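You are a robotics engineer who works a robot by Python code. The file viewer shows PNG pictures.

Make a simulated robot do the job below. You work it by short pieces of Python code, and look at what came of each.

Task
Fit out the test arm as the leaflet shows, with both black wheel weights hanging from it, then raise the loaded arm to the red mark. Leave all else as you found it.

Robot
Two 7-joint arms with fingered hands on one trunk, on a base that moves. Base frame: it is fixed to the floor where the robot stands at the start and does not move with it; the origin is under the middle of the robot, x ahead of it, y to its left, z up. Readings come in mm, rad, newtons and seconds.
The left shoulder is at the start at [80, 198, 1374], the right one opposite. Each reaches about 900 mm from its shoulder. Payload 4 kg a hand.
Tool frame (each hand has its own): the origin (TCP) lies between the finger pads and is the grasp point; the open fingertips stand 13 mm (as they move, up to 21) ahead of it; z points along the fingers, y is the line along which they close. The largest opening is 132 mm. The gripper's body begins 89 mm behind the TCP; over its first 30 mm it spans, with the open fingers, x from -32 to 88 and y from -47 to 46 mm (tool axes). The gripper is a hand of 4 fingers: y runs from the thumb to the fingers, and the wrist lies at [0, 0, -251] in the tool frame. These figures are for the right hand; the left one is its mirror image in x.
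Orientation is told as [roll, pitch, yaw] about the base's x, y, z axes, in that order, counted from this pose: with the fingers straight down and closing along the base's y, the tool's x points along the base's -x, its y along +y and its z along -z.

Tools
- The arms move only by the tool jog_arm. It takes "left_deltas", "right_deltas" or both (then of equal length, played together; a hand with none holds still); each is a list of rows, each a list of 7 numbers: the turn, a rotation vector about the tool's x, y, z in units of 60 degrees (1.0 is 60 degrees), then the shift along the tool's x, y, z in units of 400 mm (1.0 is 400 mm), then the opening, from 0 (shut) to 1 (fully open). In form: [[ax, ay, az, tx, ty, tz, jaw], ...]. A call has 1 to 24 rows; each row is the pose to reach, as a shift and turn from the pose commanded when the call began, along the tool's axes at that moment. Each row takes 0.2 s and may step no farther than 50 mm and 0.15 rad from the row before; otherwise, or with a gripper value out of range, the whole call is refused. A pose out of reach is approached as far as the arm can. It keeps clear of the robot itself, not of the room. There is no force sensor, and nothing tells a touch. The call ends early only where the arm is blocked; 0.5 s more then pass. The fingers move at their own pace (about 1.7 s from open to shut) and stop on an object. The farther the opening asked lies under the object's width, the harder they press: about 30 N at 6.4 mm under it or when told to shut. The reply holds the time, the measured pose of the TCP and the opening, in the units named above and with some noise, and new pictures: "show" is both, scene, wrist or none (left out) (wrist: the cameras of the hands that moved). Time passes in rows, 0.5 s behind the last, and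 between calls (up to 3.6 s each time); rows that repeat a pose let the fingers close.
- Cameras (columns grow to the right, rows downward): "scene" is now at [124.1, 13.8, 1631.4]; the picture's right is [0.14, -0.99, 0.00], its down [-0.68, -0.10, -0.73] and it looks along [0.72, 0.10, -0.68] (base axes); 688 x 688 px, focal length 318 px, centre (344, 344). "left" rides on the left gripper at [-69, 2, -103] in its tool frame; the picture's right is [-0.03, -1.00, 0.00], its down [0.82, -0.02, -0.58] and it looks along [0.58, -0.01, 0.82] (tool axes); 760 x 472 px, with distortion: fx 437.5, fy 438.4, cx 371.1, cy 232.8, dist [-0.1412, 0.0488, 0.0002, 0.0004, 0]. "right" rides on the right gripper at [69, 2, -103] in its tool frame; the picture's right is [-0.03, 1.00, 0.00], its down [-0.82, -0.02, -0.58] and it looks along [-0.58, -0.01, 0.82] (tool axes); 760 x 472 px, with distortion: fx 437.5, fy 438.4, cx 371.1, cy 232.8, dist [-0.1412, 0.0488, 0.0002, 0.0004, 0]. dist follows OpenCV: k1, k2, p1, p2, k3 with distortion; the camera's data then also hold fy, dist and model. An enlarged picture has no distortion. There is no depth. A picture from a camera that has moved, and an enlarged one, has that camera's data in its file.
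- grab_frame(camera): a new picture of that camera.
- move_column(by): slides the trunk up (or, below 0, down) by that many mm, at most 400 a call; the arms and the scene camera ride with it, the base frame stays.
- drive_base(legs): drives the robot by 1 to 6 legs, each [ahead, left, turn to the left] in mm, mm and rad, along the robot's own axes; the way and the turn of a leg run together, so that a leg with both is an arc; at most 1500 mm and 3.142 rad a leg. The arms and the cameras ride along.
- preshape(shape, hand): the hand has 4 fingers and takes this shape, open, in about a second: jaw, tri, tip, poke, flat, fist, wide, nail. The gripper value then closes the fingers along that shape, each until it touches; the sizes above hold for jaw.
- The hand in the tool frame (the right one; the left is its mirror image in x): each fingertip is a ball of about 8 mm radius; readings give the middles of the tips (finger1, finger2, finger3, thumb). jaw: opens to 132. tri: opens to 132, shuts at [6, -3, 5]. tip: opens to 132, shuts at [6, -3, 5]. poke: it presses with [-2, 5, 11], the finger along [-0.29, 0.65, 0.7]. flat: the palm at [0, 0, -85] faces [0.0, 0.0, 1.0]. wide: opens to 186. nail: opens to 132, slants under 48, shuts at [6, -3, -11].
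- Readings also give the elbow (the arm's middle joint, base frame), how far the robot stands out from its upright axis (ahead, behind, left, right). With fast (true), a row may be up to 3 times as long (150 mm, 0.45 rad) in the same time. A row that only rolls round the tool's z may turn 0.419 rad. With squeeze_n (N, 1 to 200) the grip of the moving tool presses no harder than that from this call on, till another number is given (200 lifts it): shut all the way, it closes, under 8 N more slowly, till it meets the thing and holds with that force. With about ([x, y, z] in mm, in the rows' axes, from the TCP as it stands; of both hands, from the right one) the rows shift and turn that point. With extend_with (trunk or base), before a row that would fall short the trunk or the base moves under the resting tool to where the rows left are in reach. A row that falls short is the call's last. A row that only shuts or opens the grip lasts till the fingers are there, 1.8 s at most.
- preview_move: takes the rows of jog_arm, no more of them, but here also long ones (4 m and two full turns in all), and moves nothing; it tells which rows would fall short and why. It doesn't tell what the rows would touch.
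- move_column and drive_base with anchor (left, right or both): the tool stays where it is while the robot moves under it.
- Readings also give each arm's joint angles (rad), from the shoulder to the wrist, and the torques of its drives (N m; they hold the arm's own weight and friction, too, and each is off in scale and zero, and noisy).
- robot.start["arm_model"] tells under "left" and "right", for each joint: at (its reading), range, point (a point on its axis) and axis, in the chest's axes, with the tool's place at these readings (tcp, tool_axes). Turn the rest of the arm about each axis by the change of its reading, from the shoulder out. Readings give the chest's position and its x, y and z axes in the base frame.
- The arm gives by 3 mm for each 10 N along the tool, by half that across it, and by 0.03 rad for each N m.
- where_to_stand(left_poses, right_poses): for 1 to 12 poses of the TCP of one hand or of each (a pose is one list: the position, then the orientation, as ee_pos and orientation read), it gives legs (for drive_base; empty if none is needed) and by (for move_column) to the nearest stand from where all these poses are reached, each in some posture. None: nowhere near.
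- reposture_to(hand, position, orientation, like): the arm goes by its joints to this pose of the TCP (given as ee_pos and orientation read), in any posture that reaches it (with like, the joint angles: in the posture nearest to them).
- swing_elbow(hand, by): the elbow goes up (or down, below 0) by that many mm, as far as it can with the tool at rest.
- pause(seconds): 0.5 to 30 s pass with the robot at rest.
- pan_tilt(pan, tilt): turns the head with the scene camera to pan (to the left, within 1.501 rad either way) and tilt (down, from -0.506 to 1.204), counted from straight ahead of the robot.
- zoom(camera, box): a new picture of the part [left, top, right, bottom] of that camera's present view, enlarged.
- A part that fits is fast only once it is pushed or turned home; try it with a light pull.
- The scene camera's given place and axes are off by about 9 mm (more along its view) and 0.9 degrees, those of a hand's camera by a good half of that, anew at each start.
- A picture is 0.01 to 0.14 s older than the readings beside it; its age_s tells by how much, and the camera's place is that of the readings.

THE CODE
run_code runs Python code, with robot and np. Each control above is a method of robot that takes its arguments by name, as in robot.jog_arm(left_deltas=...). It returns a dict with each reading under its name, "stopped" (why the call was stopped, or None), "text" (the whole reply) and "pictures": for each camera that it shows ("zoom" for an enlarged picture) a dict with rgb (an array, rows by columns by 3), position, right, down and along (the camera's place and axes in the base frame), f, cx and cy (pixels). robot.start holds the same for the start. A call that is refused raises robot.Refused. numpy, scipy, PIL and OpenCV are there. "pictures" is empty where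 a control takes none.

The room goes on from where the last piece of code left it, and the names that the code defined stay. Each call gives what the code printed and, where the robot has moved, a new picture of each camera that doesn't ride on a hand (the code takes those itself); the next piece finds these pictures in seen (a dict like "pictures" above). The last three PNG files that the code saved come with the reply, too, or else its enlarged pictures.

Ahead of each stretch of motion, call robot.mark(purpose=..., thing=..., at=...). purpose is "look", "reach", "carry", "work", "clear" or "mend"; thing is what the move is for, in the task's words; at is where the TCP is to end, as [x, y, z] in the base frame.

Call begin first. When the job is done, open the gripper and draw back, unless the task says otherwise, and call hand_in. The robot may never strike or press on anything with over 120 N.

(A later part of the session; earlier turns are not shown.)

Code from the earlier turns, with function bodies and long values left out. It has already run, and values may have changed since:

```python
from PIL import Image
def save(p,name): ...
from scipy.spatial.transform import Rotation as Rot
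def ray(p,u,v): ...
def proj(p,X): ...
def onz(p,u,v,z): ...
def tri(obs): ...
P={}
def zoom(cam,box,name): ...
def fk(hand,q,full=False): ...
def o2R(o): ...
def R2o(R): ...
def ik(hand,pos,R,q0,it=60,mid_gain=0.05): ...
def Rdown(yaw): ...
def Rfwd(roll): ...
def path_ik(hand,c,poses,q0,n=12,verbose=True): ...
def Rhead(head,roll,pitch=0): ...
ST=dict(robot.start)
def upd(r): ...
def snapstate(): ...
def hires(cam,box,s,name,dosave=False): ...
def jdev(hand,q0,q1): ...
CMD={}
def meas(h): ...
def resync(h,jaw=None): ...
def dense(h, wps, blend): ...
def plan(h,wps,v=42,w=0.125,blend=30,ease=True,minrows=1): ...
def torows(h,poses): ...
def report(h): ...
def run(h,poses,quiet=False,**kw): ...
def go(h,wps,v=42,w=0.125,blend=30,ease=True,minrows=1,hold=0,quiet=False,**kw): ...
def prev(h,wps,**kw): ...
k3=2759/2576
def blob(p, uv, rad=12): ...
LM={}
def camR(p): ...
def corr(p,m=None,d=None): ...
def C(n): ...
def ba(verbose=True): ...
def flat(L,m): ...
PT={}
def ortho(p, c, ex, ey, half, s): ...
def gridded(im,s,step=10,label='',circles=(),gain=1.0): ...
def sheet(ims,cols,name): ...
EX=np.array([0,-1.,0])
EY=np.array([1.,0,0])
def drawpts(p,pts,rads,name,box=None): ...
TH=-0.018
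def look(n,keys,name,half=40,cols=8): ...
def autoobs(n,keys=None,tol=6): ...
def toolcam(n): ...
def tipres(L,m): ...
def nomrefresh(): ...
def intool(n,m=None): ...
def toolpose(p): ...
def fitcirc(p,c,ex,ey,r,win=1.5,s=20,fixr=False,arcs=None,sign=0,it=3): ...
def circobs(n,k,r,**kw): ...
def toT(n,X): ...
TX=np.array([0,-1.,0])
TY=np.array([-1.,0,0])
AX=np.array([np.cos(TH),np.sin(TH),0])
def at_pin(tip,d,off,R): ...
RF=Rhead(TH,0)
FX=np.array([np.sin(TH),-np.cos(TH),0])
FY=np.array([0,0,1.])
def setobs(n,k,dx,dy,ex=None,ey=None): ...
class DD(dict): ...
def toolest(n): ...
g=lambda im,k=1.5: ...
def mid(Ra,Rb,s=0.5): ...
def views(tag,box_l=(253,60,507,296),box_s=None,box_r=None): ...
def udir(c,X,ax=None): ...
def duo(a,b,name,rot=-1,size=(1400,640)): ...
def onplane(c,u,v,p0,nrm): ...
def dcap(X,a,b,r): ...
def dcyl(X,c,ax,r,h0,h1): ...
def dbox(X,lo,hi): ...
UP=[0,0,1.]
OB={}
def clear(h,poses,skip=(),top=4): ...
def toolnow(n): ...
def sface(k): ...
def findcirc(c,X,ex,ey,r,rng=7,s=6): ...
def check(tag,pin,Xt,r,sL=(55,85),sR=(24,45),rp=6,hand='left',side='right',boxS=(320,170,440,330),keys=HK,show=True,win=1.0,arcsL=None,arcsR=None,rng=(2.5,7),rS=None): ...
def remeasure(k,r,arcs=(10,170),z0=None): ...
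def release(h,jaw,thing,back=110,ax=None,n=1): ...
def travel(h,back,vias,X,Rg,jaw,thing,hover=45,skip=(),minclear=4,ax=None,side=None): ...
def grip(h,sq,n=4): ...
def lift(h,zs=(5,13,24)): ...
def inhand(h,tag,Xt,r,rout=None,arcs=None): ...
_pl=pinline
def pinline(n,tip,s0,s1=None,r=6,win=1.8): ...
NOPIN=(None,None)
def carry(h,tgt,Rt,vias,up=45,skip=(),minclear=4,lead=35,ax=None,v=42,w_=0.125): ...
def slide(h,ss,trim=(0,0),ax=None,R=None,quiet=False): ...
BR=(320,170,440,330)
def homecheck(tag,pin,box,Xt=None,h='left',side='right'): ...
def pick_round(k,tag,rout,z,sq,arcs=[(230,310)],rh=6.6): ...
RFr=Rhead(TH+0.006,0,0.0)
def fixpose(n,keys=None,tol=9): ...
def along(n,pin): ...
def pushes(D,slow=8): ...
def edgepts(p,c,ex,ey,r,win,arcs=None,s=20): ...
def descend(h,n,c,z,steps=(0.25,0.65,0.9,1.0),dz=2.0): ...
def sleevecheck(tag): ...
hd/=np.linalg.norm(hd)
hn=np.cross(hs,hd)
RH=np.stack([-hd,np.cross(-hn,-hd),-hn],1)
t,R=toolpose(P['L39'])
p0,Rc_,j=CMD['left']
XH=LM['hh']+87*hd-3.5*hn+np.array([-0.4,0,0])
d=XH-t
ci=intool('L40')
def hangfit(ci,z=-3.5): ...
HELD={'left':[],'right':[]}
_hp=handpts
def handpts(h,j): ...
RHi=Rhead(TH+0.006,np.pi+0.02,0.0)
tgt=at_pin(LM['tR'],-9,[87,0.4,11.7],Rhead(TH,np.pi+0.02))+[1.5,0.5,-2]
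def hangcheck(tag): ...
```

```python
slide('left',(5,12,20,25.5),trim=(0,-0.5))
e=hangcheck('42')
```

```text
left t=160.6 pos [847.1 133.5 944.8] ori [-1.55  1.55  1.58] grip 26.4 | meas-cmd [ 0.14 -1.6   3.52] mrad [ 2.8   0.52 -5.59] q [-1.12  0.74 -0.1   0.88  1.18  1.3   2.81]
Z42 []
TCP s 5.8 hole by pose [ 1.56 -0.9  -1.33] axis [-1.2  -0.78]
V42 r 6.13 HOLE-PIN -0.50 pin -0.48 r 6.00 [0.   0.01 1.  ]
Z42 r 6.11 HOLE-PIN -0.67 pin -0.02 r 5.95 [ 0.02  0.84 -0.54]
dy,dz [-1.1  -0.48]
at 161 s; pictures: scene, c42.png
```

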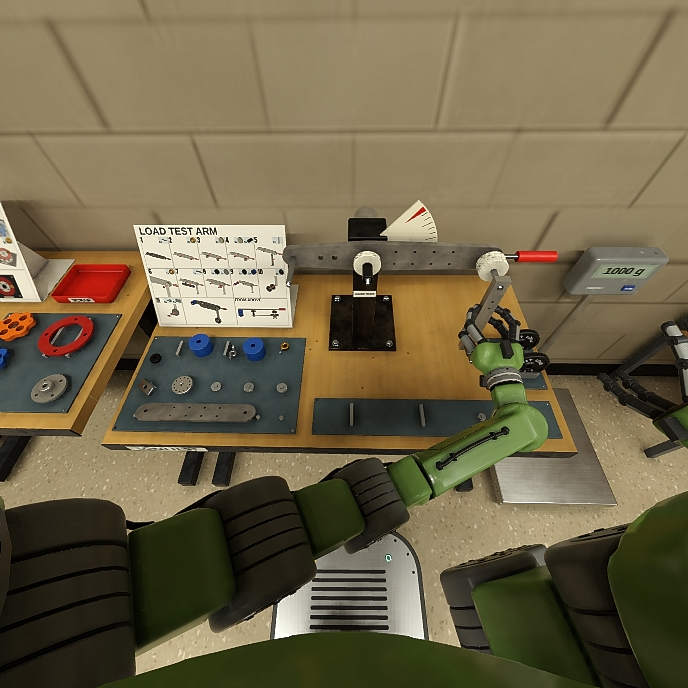

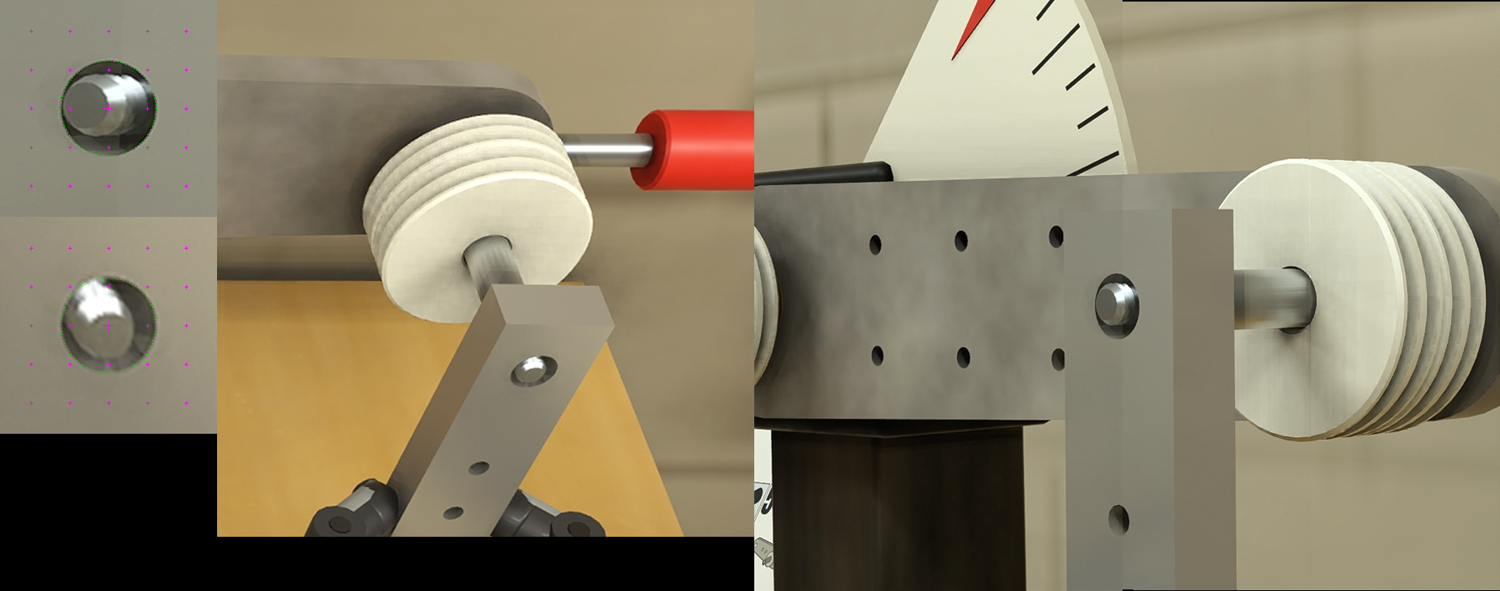

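```python
slide('left',(0.5,1.5,3,5,8),trim=(1.05,0.5))
e=hangcheck('43');hangfit(intool('H43'))
```

```text
left t=162.8 pos [853.9 136.2 943.7] ori [-1.57  1.55  1.55] grip 26.7 | meas-cmd [-1.06  0.19  1.92] mrad [ 4.8  -0.   -6.59] q [-1.11  0.75 -0.1   0.87  1.19  1.28  2.82]
Z43 []
TCP s 12.2 hole by pose [7.98 0.65 0.08] axis [-3.25 -0.53]
V43 r 6.13 HOLE-PIN -0.00 pin -0.58 r 5.95 [0.   0.01 1.  ]
Z43 r 6.07 HOLE-PIN 1.52 pin -1.32 r 6.25 [ 0.02  0.84 -0.54]
dy,dz [ 1.78 -0.03]
[26.36  0.52 -3.5 ] r 2.83 e 0.02
[46.41  0.65 -3.5 ] r 2.80 e 0.02
[86.5   0.89 -3.5 ] r 6.08 e 0.02
at 163 s; pictures: scene, c43.png
```

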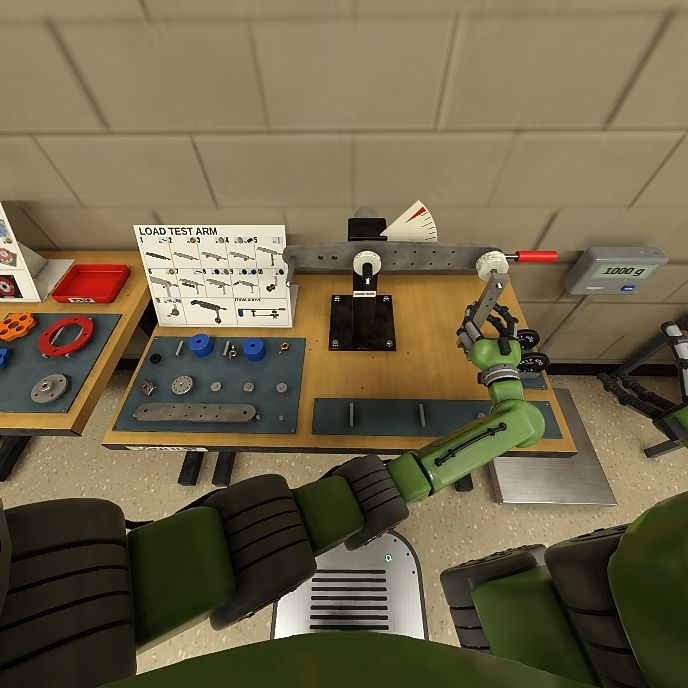

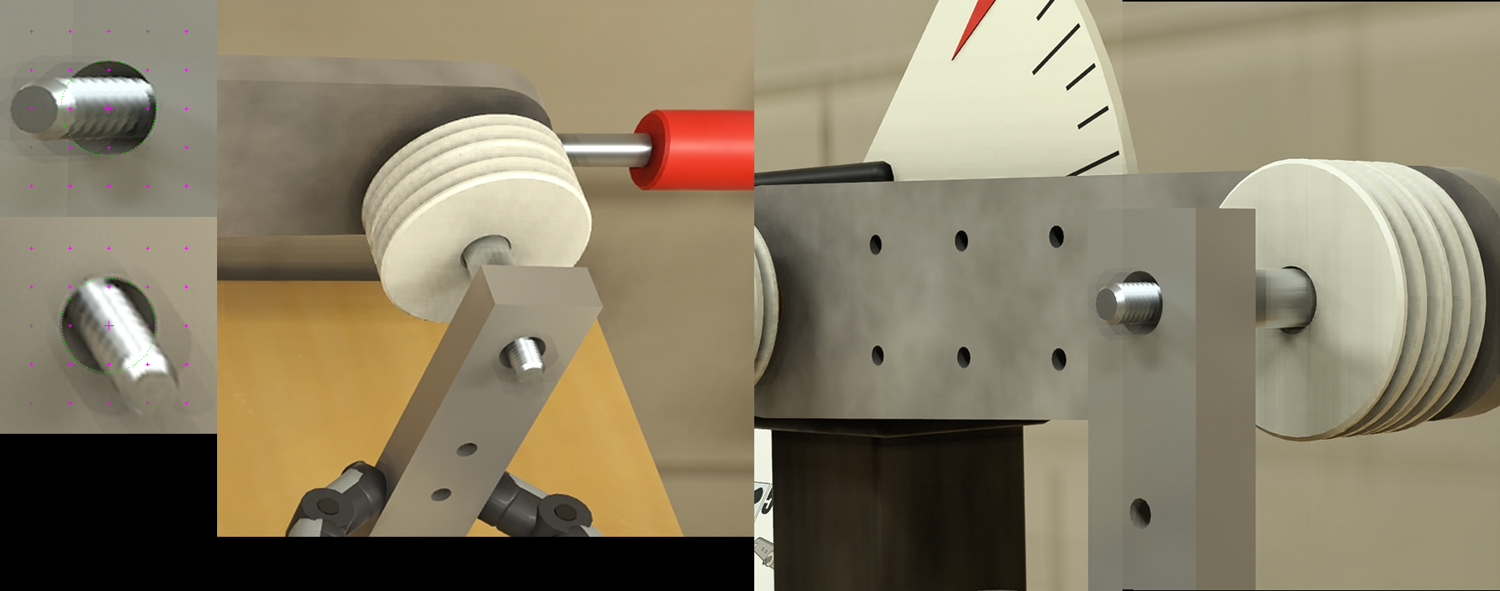

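```python
slide('left',(3,8,14,20,24,26.5,26.5),trim=(-0.4,0))
e=hangcheck('44');hangfit(intool('H44'))
```

```text
left t=164.7 pos [879.2 135.3 943.2] ori [-1.7   1.54  1.42] grip 26.7 | meas-cmd [-2.26  0.17  1.42] mrad [ 6.53 -3.46 -9.63] q [-1.07  0.84 -0.14  0.75  1.16  1.23  2.92]
Z44 []
TCP s 37.6 hole by pose [33.12  0.57  0.27] axis [-0.6   2.47]
V44 r 6.08 HOLE-PIN -0.15 pin -0.72 r 5.90 [0.   0.02 1.  ]
Z44 r 6.36 HOLE-PIN 0.24 pin 0.02 r 5.95 [ 0.02  0.84 -0.54]
dy,dz [ 0.19 -0.15]
[26.78  0.56 -3.5 ] r 2.86 e 0.02
[47.3  0.7 -3.5] r 2.86 e 0.02
[88.56  0.98 -3.5 ] r 6.23 e 0.02
at 165 s; pictures: scene, c44.png
```

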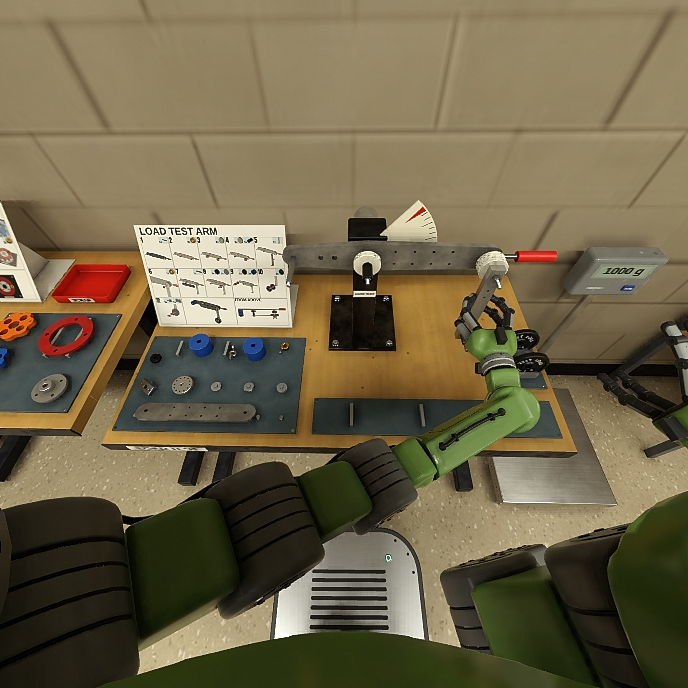

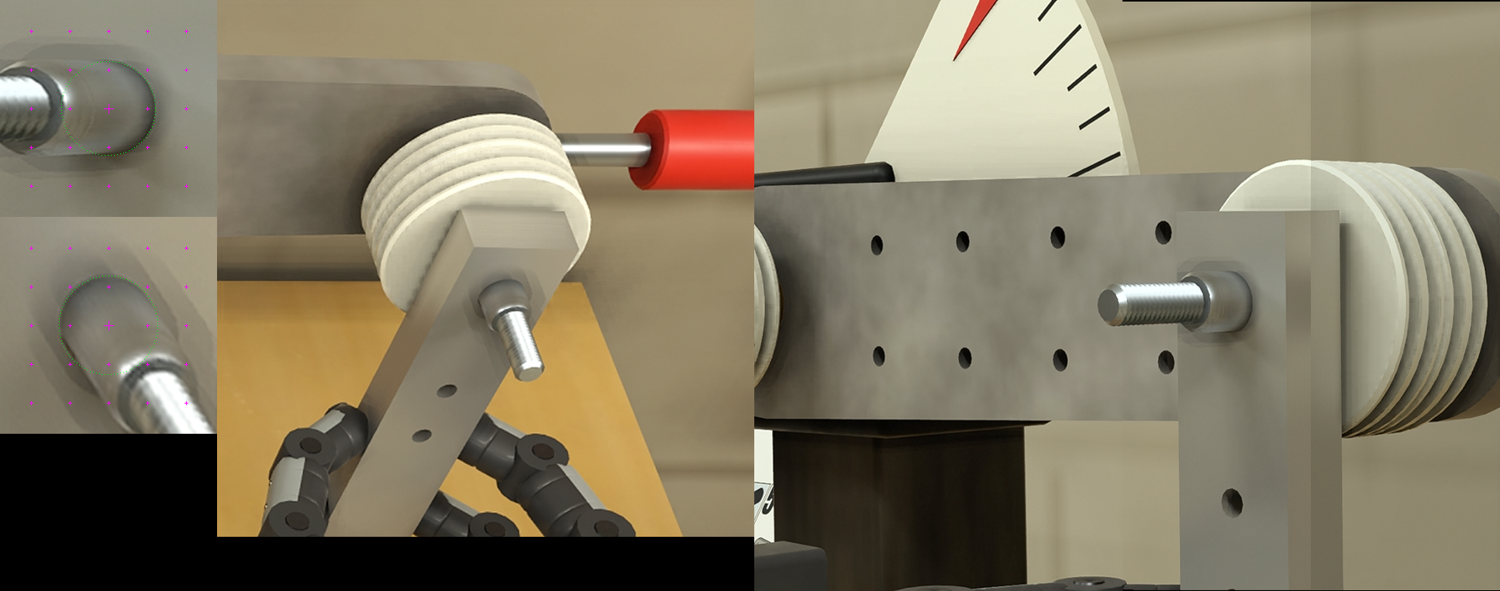

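```python
peg=tri([(C('S1'),885.5,758),(C('S3'),953.5*k3,788.5*k3)]);print(peg);peg=peg[0]
OB['pegA']=lambda X:dcyl(X,peg,UP,3.5,-10,0)
c4=C('S4');Wc=np.array([710.5,473,801+251]);v=Wc-c4['position'];v/=np.linalg.norm(v);ex=np.cross(v,[0,0,1.]);ex/=np.linalg.norm(ex);ey=np.cross(ex,v)
a=gridded(ortho(c4,Wc,ex,ey,80,4),4,circles=[45,55],label='left wrist from the head')
c0_=C('S0');Wr=np.array([636,-41.3,1127+251]);
sc=dict(robot.start['pictures']['scene']);sc['cam']='scene';sc=corr(sc);v=Wr-sc['position'];v/=np.linalg.norm(v);ex=np.cross(v,[0,0,1.]);ex/=np.linalg.norm(ex);ey=np.cross(ex,v)
b=gridded(ortho(sc,Wr,ex,ey,80,4),4,circles=[45,55],label='right wrist at the start')
sheet([a,b],2,'b1.png')
HELD['left']=[]
for tilt in[0,0.08]:
    RA=Rot.from_rotvec([-tilt,0,0]).as_matrix()@Rdown(1.08)
    for dz in[0,14]: clear('left',[(np.r_[PT['bushA'][:2],720.3+dz],RA,0.14)],top=5)
```

```text
(array([905.67, 630.74, 712.37]), array([0.22, 0.22]))
clearance: ['table 0 (tip, row 0)', 'bushA 5 (tip, row 0)', 'pegA 7 (tip, row 0)', 'arm 8 (wrist, row 0)', 'blue2 12 (mid, row 0)']
clearance: ['arm -0 (wrist, row 0)', 'bushA 9 (tip, row 0)', 'blue2 14 (dip, row 0)', 'table 14 (tip, row 0)', 'pegA 14 (tip, row 0)']
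clearance: ['table -2 (tip, row 0)', 'bushA 4 (tip, row 0)', 'pegA 6 (tip, row 0)', 'blue2 10 (mid, row 0)', 'arm 25 (wrist, row 0)']
clearance: ['bushA 7 (tip, row 0)', 'table 12 (tip, row 0)', 'pegA 13 (tip, row 0)', 'blue2 13 (dip, row 0)', 'arm 17 (wrist, row 0)']
at 165 s; pictures: b1.png
```

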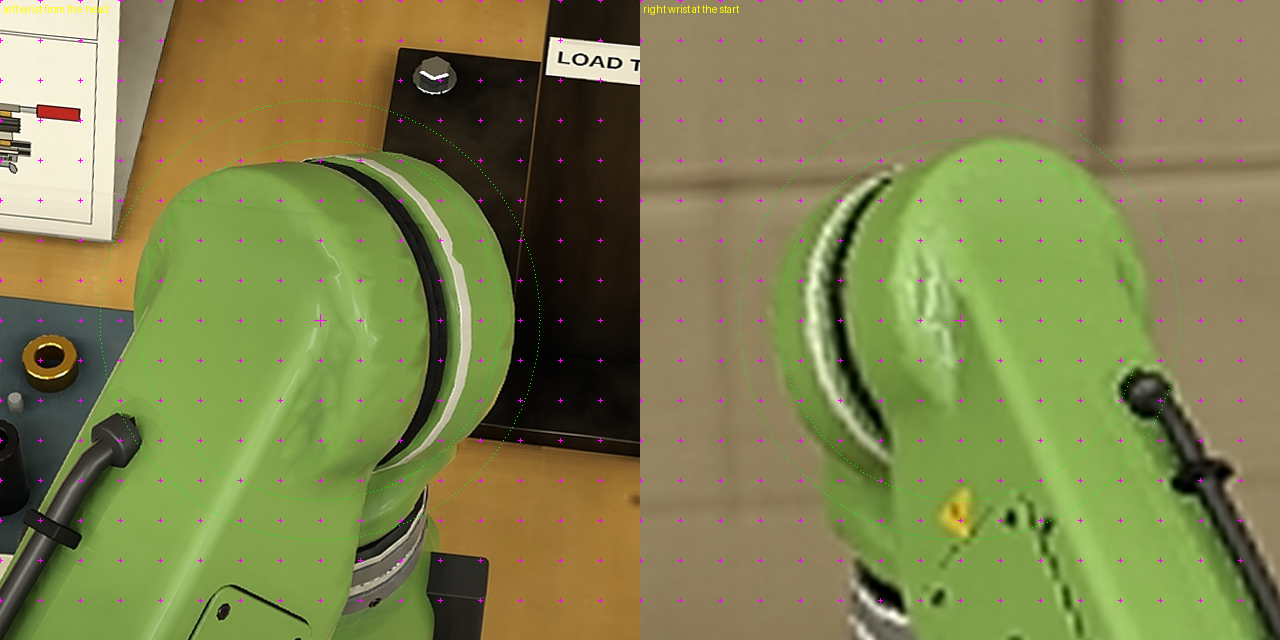

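```python
_hp2=_hp
def _hp(h,j):
    a,b,c=_hp2(h,j);b=b.copy();b[c.index('wrist')]=51;return a,b,c
OB['hanger']=lambda X:np.minimum(dbox(X,[874.5,116.5,812],[891,147,1049]),dcyl(X,[875,132,830.5],AX,8,-48,0))
def tiltX(a,R): return Rot.from_rotvec([-a,0,0]).as_matrix()@R
RA=Rdown(1.08);XA=np.r_[PT['bushA'][:2],720.3]
release('left',0.38,'hanger on the right pin',back=70)
p0,R,j=CMD['left']
w=[(p0-65*AX,R,j),([750,400,900],mid(R,RA,0.6),0.15),([825,650,785],tiltX(0.12,RA),0.15),(XA+[-15,3,24],tiltX(0.09,RA),0.15),(XA+[0,0,17],tiltX(0.07,RA),0.15)]
poses=[(p0-5*AX,R,j)]+plan('left',w,v=46,w=0.14,blend=20);m=clear('left',poses,top=6);r=prev('left',w,v=46,w=0.14,blend=20)
assert m>5 and 'every row is in reach' in r['text']
robot.mark(purpose='reach',thing='third brass bush (step 6)',at=[float(x) for x in XA])
run('left',poses+([poses[-1]] if len(poses)<24 else []))
hires('left',[190,0,570,354],2,'L45');hires('right',[304,130,456,330],5,'R45')
c=findcirc(C('L45'),np.r_[XA[:2],717.5],EX,EY,6.6,4);c,rr,e=fitcirc(C('L45'),c,EX,EY,6.8,win=0.8);print(c,rr,e,toolpose(P['L45'])[0])
duo('L45','R45','b1.png',size=(1200,560))
```

```text
clearance: ['hanger 6 (tip, row 0)', 'bushA 10 (tip, row 21)', 'blue2 12 (dip, row 21)', 'pegA 15 (tip, row 21)', 'table 15 (tip, row 21)', 'arm 18 (wrist, row 21)']
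21 rows; every row is in reach
left fingertips at the last pose, as now bent (base frame): [[906.0, 650.0, 732.0], [889.0, 618.0, 734.0], [947.0, 587.0, 737.0], [964.0, 618.0, 734.0]]
left t=171.6 pos [926.6 617.2 738.6] ori [-0.03  0.06  1.07] grip 20.5 | meas-cmd [ 1.43 -1.97  1.3 ] mrad [ 0.25  1.04 -7.04] q [ 0.    0.73  0.16  0.69  2.6   1.91 -1.12]
[926.1  618.16 717.5 ] 6.89903222551022 0.021211877370494833 [927.32 614.97 738.13]
at 172 s; pictures: scene, b1.png
```

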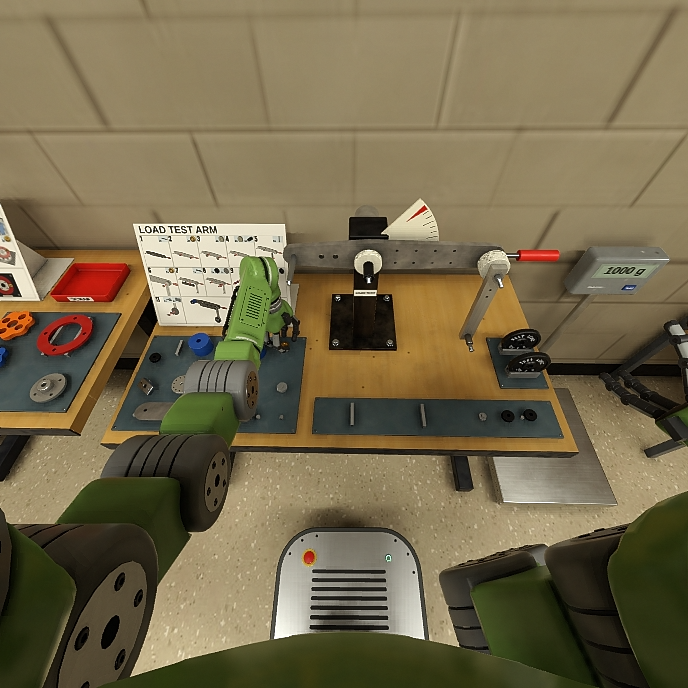

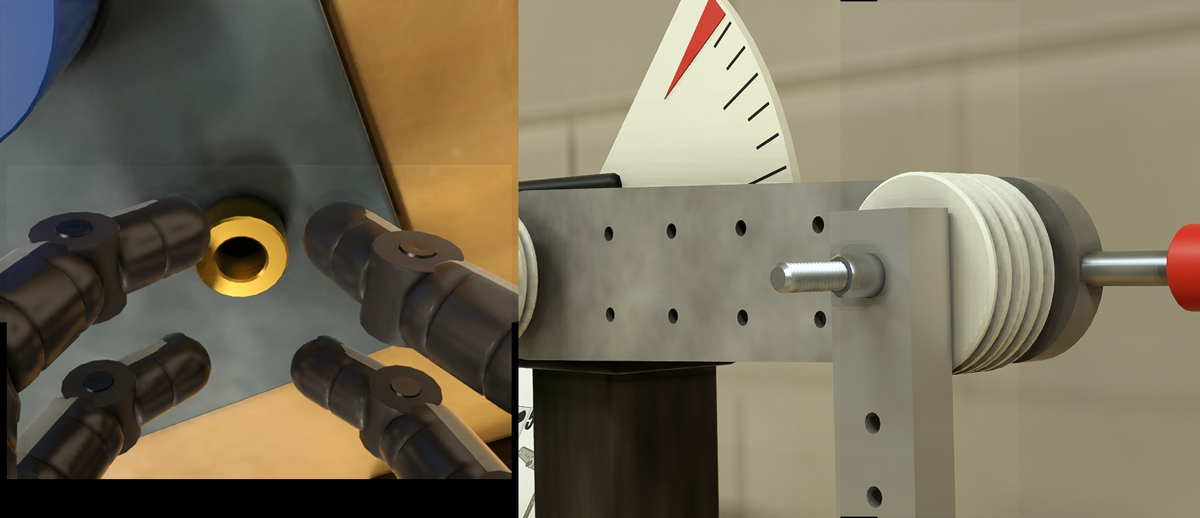

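```python
t=toolpose(P['L45'])[0];p0,R,j=CMD['left'];pg=np.r_[p0[:2]+0.85*(c[:2]-t[:2]),717.0]
run('left',[(np.r_[pg[:2],z],tiltX(a,RA),j) for z,a in((732,0.05),(726,0.025),(721,0.008),(717,0.003))])
hires('left',[253,130,507,288],3,'L46');print('in tool',fitcirc(intool('L46'),findcirc(intool('L46'),[0,0,3],TX,TY,6.6,4),TX,TY,6.8,win=0.8),toolpose(P['L46'])[0])
run('left',[(pg+[0,0,0.7],tiltX(0.003,RA),0.0)]*4,squeeze_n=15);print(ST['left_fingertips'])
robot.mark(purpose='carry',thing='third brass bush onto the right pin (step 6)',at=[862,132,1030])
run('left',[(pg+[0,0,z],tiltX(a,RA),0.0) for z,a in((6,0.01),(14,0.04),(22,0.09))])
hires('left',[253,130,507,288],3,'L47');print('in tool',fitcirc(intool('L47'),[0.3,0.7,2.5],TX,TY,6.6,win=1.2))
sheet([P['L46']['rgb'],P['L47']['rgb']],2,'b1.png')
```

```text
left t=172.7 pos [925.6 620.7 720.1] ori [-0.    0.    1.07] grip 20.4 | meas-cmd [ 1.46 -1.18  3.1 ] mrad [-1.94 -0.75 -6.99] q [-0.02  0.75  0.12  0.65  2.57  1.83 -1.06]
in tool (array([ 0.49, -0.26,  3.  ]), np.float64(6.947570212983885), 0.018250271160933806) [925.64 620.45 721.16]
left t=174.0 pos [925.6 620.3 720.5] ori [-0.    0.    1.07] grip 0.1 | meas-cmd [ 1.46 -1.58  2.8 ] mrad [-2.42 -1.63 -6.99] q [-0.02  0.75  0.12  0.65  2.57  1.83 -1.06]
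[[-18.0, 7.6, 4.7], [17.6, 5.4, 6.1], [17.6, -5.6, 6.3], [-17.9, -5.6, 6.6]]
left t=175.0 pos [923.7 620.8 740.2] ori [-0.05  0.08  1.07] grip 0.1 | meas-cmd [-0.44 -1.08  1.2 ] mrad [-2.23 -2.75 -8.03] q [ 0.02  0.7   0.18  0.7   2.61  1.93 -1.14]
in tool (array([1.04, 1.43, 2.5 ]), np.float64(6.97346242321767), 0.018379215191268082)
at 175 s; pictures: scene, b1.png
```

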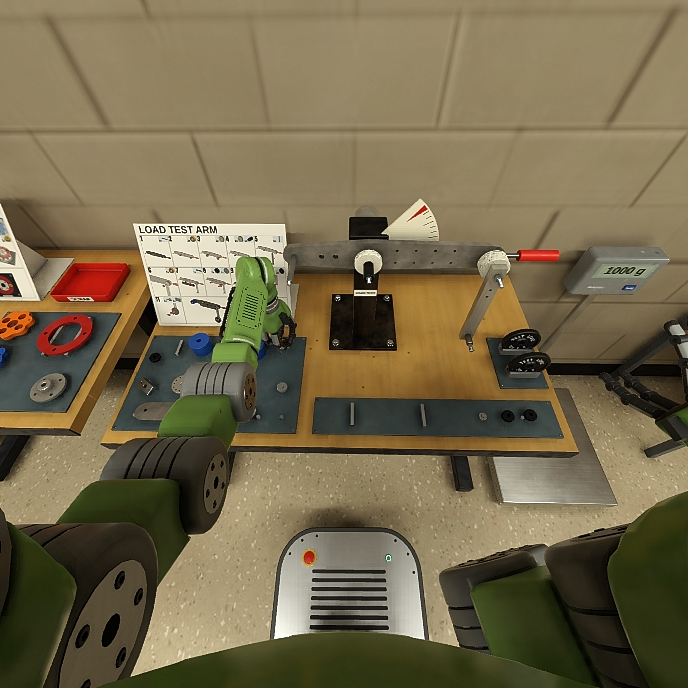

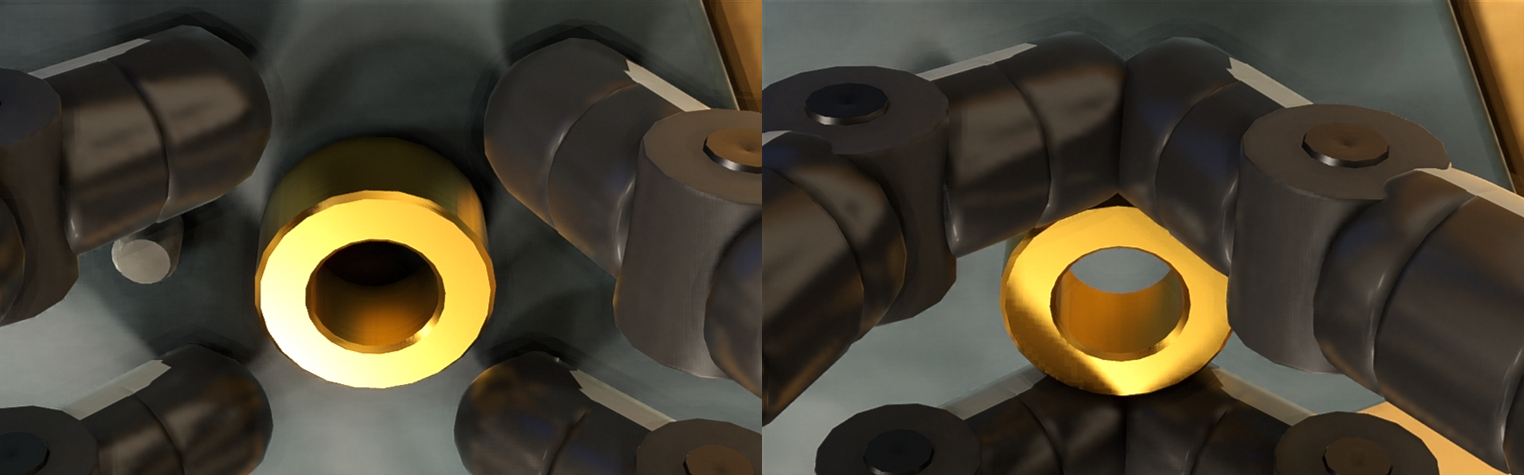

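```python
del OB['bushA']
tgt=at_pin(LM['tR'],-8,[0.5,1.3,13],RF)+[1.5,1.3,-3.0]
p0,R,j=CMD['left']
w=[([835,640,785],tiltX(0.12,RA)),([750,430,900],mid(RA,RFr,0.5)),(tgt-35*AX,RFr),(tgt,RFr)]
m=clear('left',plan('left',w),top=5);r=prev('left',w);assert m>5 and 'every row is in reach' in r['text']
go('left',w,hold=1)
o=check('48','tR',[0.7,1.3,2.2],6.6,sL=NOPIN,sR=(7,18),rp=3.9,boxS=BR)
```

```text
clearance: ['pinR 10 (tip, row 19)', 'blue2 15 (dip, row 0)', 'pegA 23 (tip, row 0)', 'arm 26 (wrist, row 0)', 'table 26 (tip, row 0)']
20 rows; every row is in reach
left fingertips at the last pose, as now bent (base frame): [[824.0, 139.0, 1048.0], [825.0, 138.0, 1012.0], [824.0, 128.0, 1012.0], [824.0, 129.0, 1048.0]]
left t=180.3 pos [ 819.6  133.  1029.8] ori [-1.8  -1.57  1.78] grip 0.1 | meas-cmd [-1.51  0.07  1.54] mrad [-0.78 -0.17 -3.  ] q [-1.17  0.5   0.38  0.91  1.27  1.37 -0.61]
  fix H48 ['h4', 'g4'] [ 1.22 -0.13 -0.03  0.02  0.39  0.31] maxres 0.5
H48 r 6.89 e 0.03 HOLE-PIN -0.30 (pin -0.10 r 0.00) u [ 0.02  1.   -0.03] rel [-19.06  -0.44  -1.12]
V48 r 6.24 e 0.05 HOLE-PIN -0.67 (pin -0.78 r 3.85) u [0.   0.02 1.  ] rel [-19.06  -0.97  -1.44]
tool [ 819.33  131.01 1030.03] rel [-21.26  -1.92  -0.73] axis [2.49 0.66]
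tri rel [-18.62  -0.45  -1.44] [0.01 0.01] in tool [0.71 1.46 2.64]
at 180 s; pictures: scene, c48.png
```

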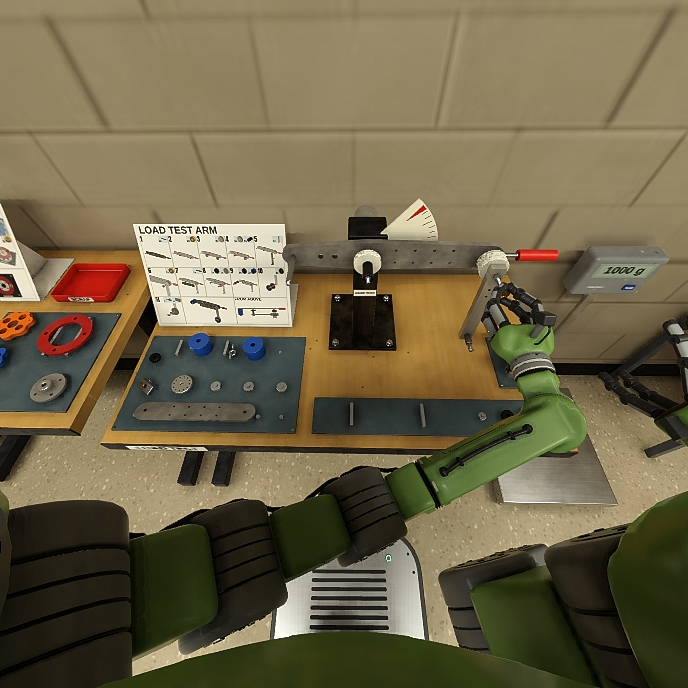

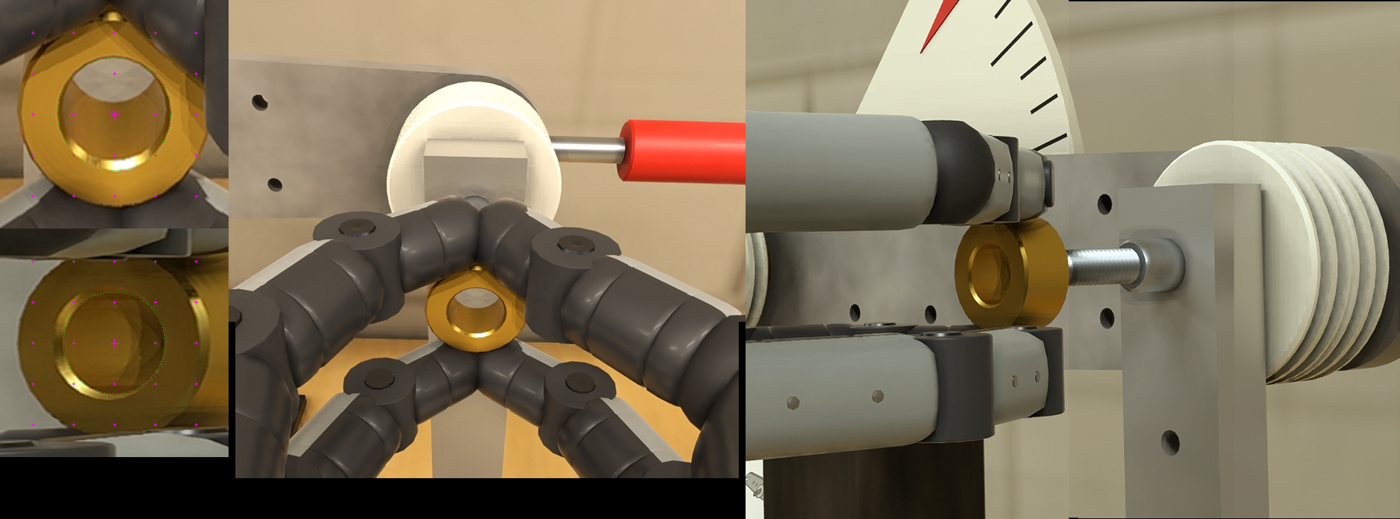

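```python
slide('left',(5,12,20,26),trim=(-0.4,0.5))
o=check('49','tR',[0.7,1.3,2.5],6.6,sL=(-2,3),sR=(-1,4),rp=3.9,boxS=BR,show=True)
```

```text
left t=181.6 pos [ 844.6  132.5 1030.7] ori [-2.21 -1.57  2.19] grip 0.1 | meas-cmd [-2.5   0.44  1.94] mrad [-1.46 -1.05 -2.  ] q [-1.13  0.55  0.35  0.85  1.29  1.32 -0.57]
  fix H49 ['g4'] [ 0.88  0.55  0.3  -0.39  0.54 -0.05] maxres 0.1
H49 r 6.90 e 0.04 HOLE-PIN 0.19 (pin 0.16 r 3.90) u [ 0.02  1.   -0.05] rel [ 6.81  0.32 -0.69]
V49 r 6.39 e 0.07 HOLE-PIN -2.01 (pin -0.56 r 3.90) u [0.   0.02 1.  ] rel [ 6.81  5.06 -2.64]
tool [ 844.92  131.34 1030.59] rel [ 4.31 -1.13 -0.17] axis [2.73 0.81]
tri rel [ 4.82  1.13 -1.25] [1.77 1.77] in tool [1.08 2.25 0.51]
at 182 s; pictures: scene, c49.png
```

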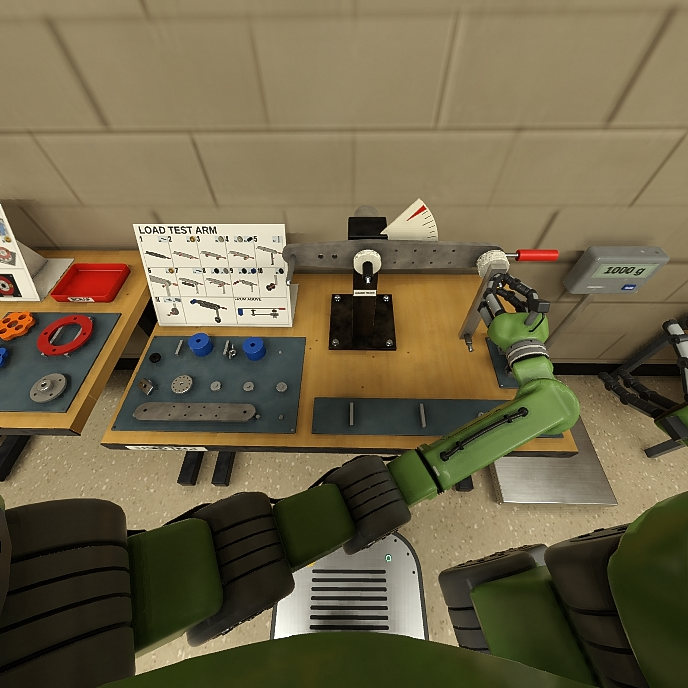

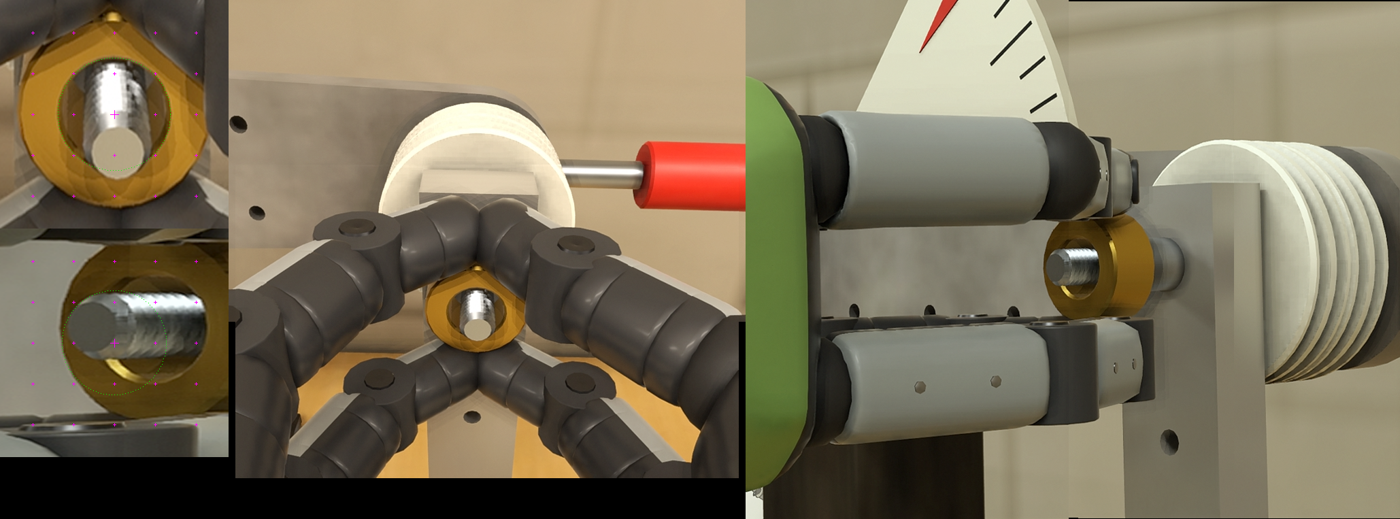

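```python
slide('left',(2,5,8,12,16,18.3,18.3),trim=(-0.2,0.4))
homecheck('50','tR',BR)
hires('scene',[120,370,292,440],6,'S50');autoobs('S50',['k4'])
pl=[((257,917),None),((644,970),None)]
c4=C('S4')
for nm,uv in(('plL',(257,917)),('plR',(644,970))):
    X=onz(C('S1'),uv[0]+.5,uv[1]+.5,719)
    o=[]
    for n in('S1','S4','S50'):
        c=findcirc(C(n),X,EX,EY,4.5,4);c,rr,e=fitcirc(C(n),c,EX,EY,4.5,win=0.8);o.append((C(n),*proj(C(n),c)));print(n,c,rr)
    PT[nm],e=tri(o);print(nm,PT[nm],e)
pc=(PT['plL']+PT['plR'])/2;pd=PT['plL']-PT['plR'];print(np.linalg.norm(pd));pd/=np.linalg.norm(pd);ps=np.cross(pd,[0,0,1.]);ps/=np.linalg.norm(ps)
sheet([gridded(ortho(C(n),pc,-pd,ps,(175,42),4.5),4.5,label=n,gain=1.3) for n in['S1','S50']],1,'b1.png')
```

```text
left t=183.5 pos [ 861.4  130.6 1030.4] ori [-0.51 -1.57  0.49] grip 0.1 | meas-cmd [-4.   -0.93  1.24] mrad [-0.38  0.7  -1.  ] q [-1.1   0.6   0.32  0.81  1.3   1.28 -0.54]
TCP along pin [20.74 -1.28  0.13]
S50 []
S1 [721.59 957.03 719.  ] 4.474192321367687
S4 [721.94 957.14 719.  ] 4.366779225609772
S50 [721.01 956.61 719.  ] 4.350031830671698
plL [721.28 956.57 719.45] [0.01 0.44 0.45]
S1 [715.84 697.51 719.  ] 4.125242336813037
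S4 [715.59 697.7  719.  ] 3.9357425361038736
S50 [715.78 697.44 719.  ] 3.982744919250753
plR [715.74 697.55 718.99] [0.1  0.21 0.12]
259.0758096565397
at 183 s; pictures: scene, c50.png, b1.png
```

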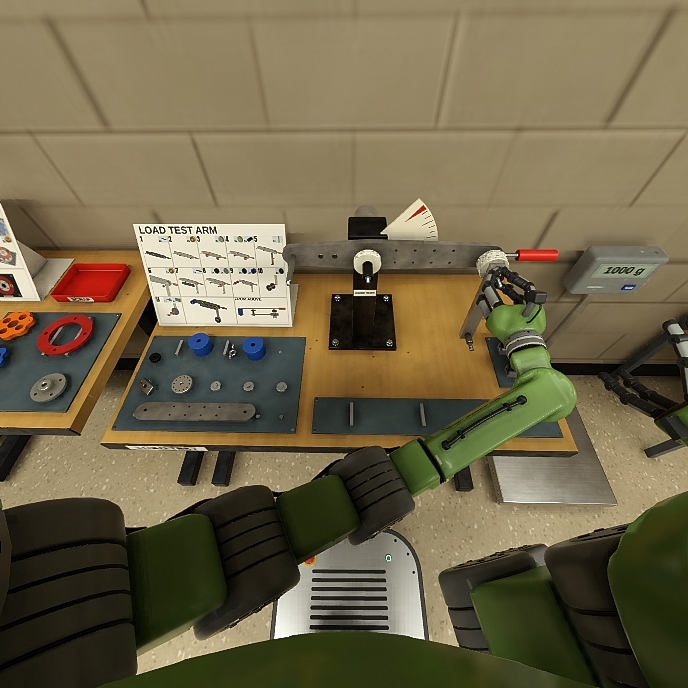

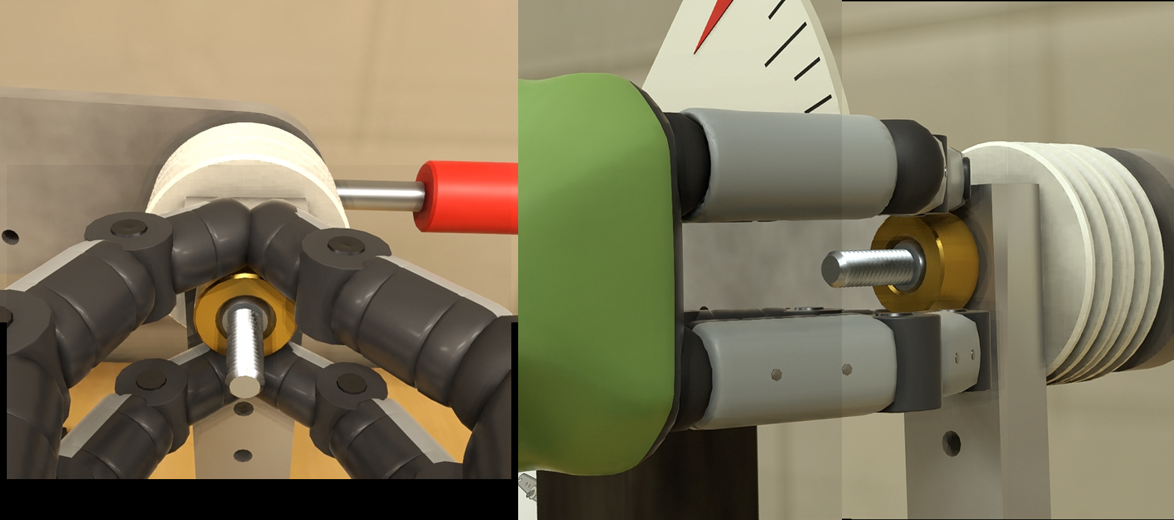

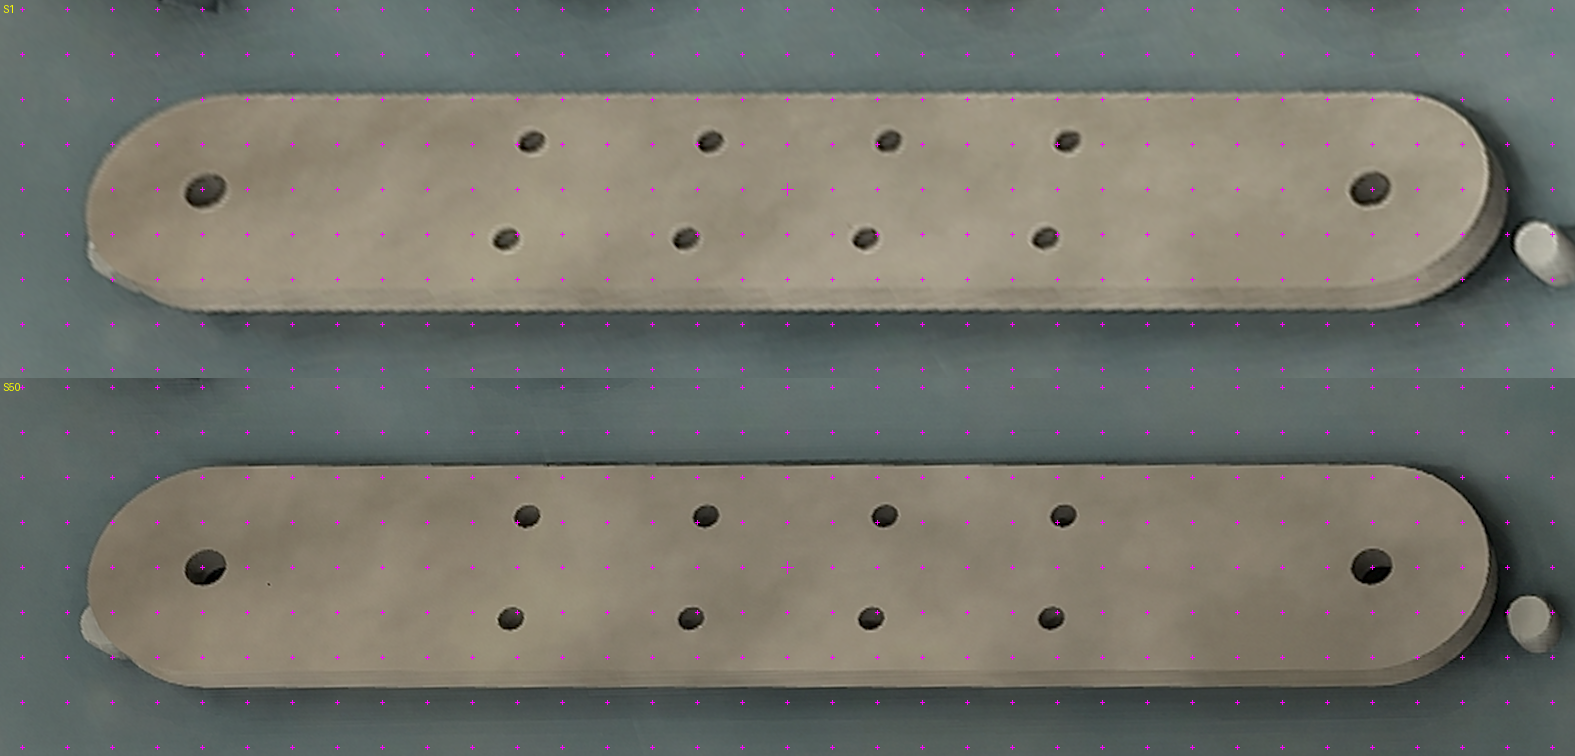

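```python
pS1=[(531,141),(710,141),(888,141),(1067,141),(506,239),(686,239),(865,238),(1045,238),(205,190),(1370,189)]
pS5=[(527,516),(706,516),(884,516),(1063,516),(511,618),(691,618),(871,618),(1051,618),(205,567),(1371,566)]
def o2w(u,v): return pc+(u+.5-787.5)/4.5*(-pd)+(189-v-.5)/4.5*ps
PH=np.array([tri([(C('S1'),*proj(C('S1'),o2w(*a))),(C('S50'),*proj(C('S50'),o2w(b[0],b[1]-378)))])[0] for a,b in zip(pS1,pS5)]);print(PH)
cP=PH.mean(0);U,S_,Vt=np.linalg.svd(PH-cP);pn=Vt[2]*np.sign(Vt[2,2]);pl_=PH[8]-PH[9];pl_-=pn*(pl_@pn);pl_/=np.linalg.norm(pl_);pw=np.cross(pl_,pn)
cP=(PH[8]+PH[9])/2;print('centre',cP,'normal',pn,np.degrees(np.arccos(pn[2])),'long',pl_,'wide',pw,S_)
print((PH-cP)@np.stack([pl_,pw,pn],1))
sheet([gridded(ortho(C(n),cP,-pl_,pw,(175,38),4.5),4.5,label=n,gain=1.3) for n in['S1','S50']],1,'b1.png')
```

```text
[[732.14 886.24 716.6 ]
 [731.24 846.29 716.6 ]
 [730.36 806.58 716.6 ]
 [729.47 766.64 716.59]
 [707.08 887.1  722.02]
 [706.24 847.25 721.93]
 [705.15 807.04 722.53]
 [704.33 767.24 722.41]
 [721.22 956.62 719.15]
 [715.57 697.25 719.31]]
centre [718.39 826.94 719.23] normal [ 0.22 -0.    0.98] 12.637222649386414 long [ 0.02  1.   -0.  ] wide [ 0.98 -0.02 -0.22] [222.69  36.39   0.44]
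[[  59.59   12.72    0.21]
 [  19.63   12.7     0.17]
 [ -20.09   12.69    0.12]
 [ -60.04   12.67    0.07]
 [  59.9   -12.93    0.02]
 [  20.04  -12.87   -0.1 ]
 [ -20.18  -13.21    0.39]
 [ -59.99  -13.14    0.24]
 [ 129.71   -0.      0.05]
 [-129.71   -0.     -0.05]]
at 183 s; pictures: b1.png
```

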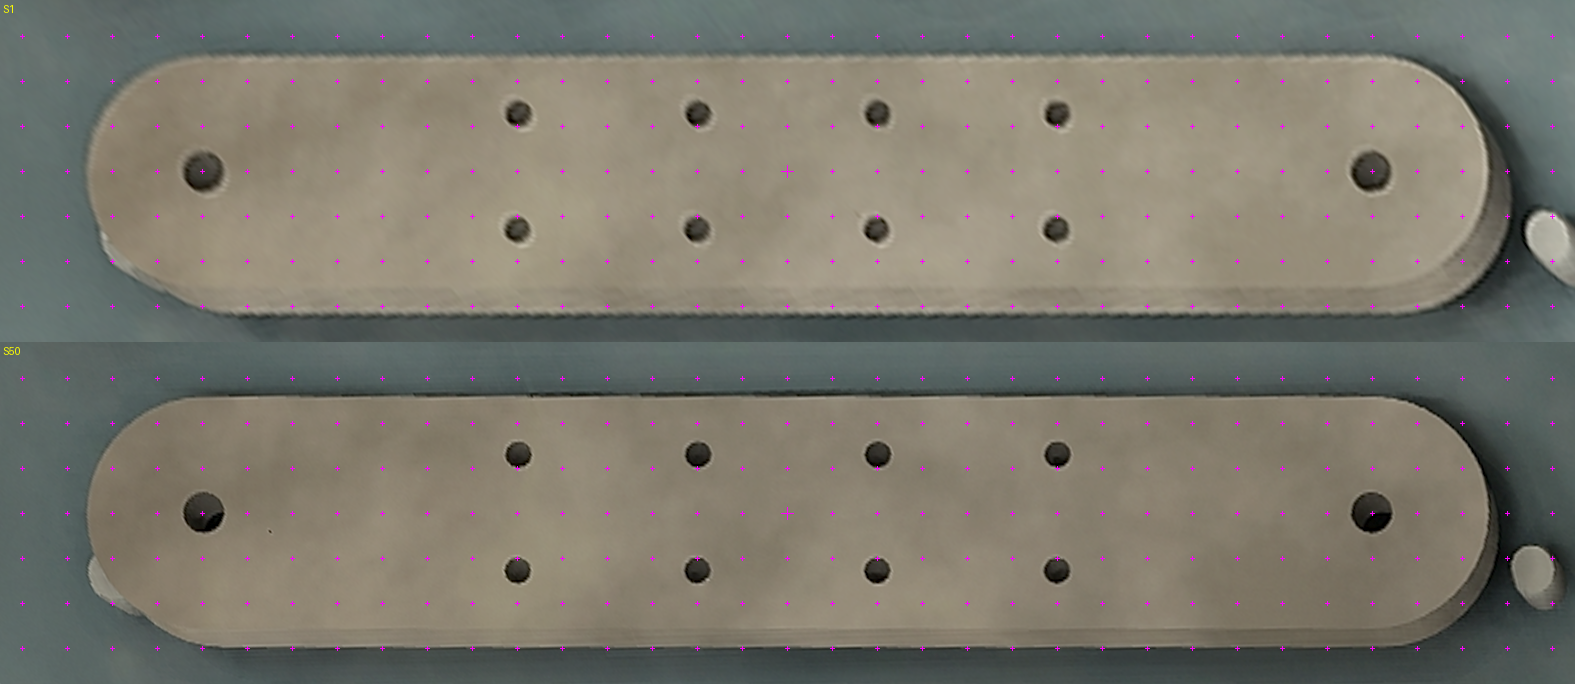

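```python
for nm,a,b in(('p605',(785,1007),(961,1136)),('p662',(691,995),(841,1134))):
    X=tri([(C('S1'),a[0]+.5,a[1]+.5),(C('S3'),(b[0]+.5)*k3,(b[1]+.5)*k3)])[0]
    o=[]
    for n in('S1','S50','L19'):
        if n=='L19' and nm=='p662': continue
        c,rr,e=fitcirc(C(n),X,EX,EY,4.7,win=1.0,arcs=[(20,200)],fixr=True);o.append((C(n),*proj(C(n),c)))
    print(nm,X,tri(o))
sheet([gridded(ortho(C(n),[703,y,715.3],EX,EY,25,7),7,step=5,label=n,gain=1.6,circles=[4.7]) for y in(976,662,605) for n in['S1','S50']],3,'b1.png')
```

```text
p605 [704.5  603.53 715.12] (array([704.38, 604.19, 715.03]), array([0.33, 0.28, 0.53]))
p662 [705.1  662.91 715.37] (array([705.62, 663.97, 715.01]), array([0.08, 0.08]))
at 183 s; pictures: b1.png
```

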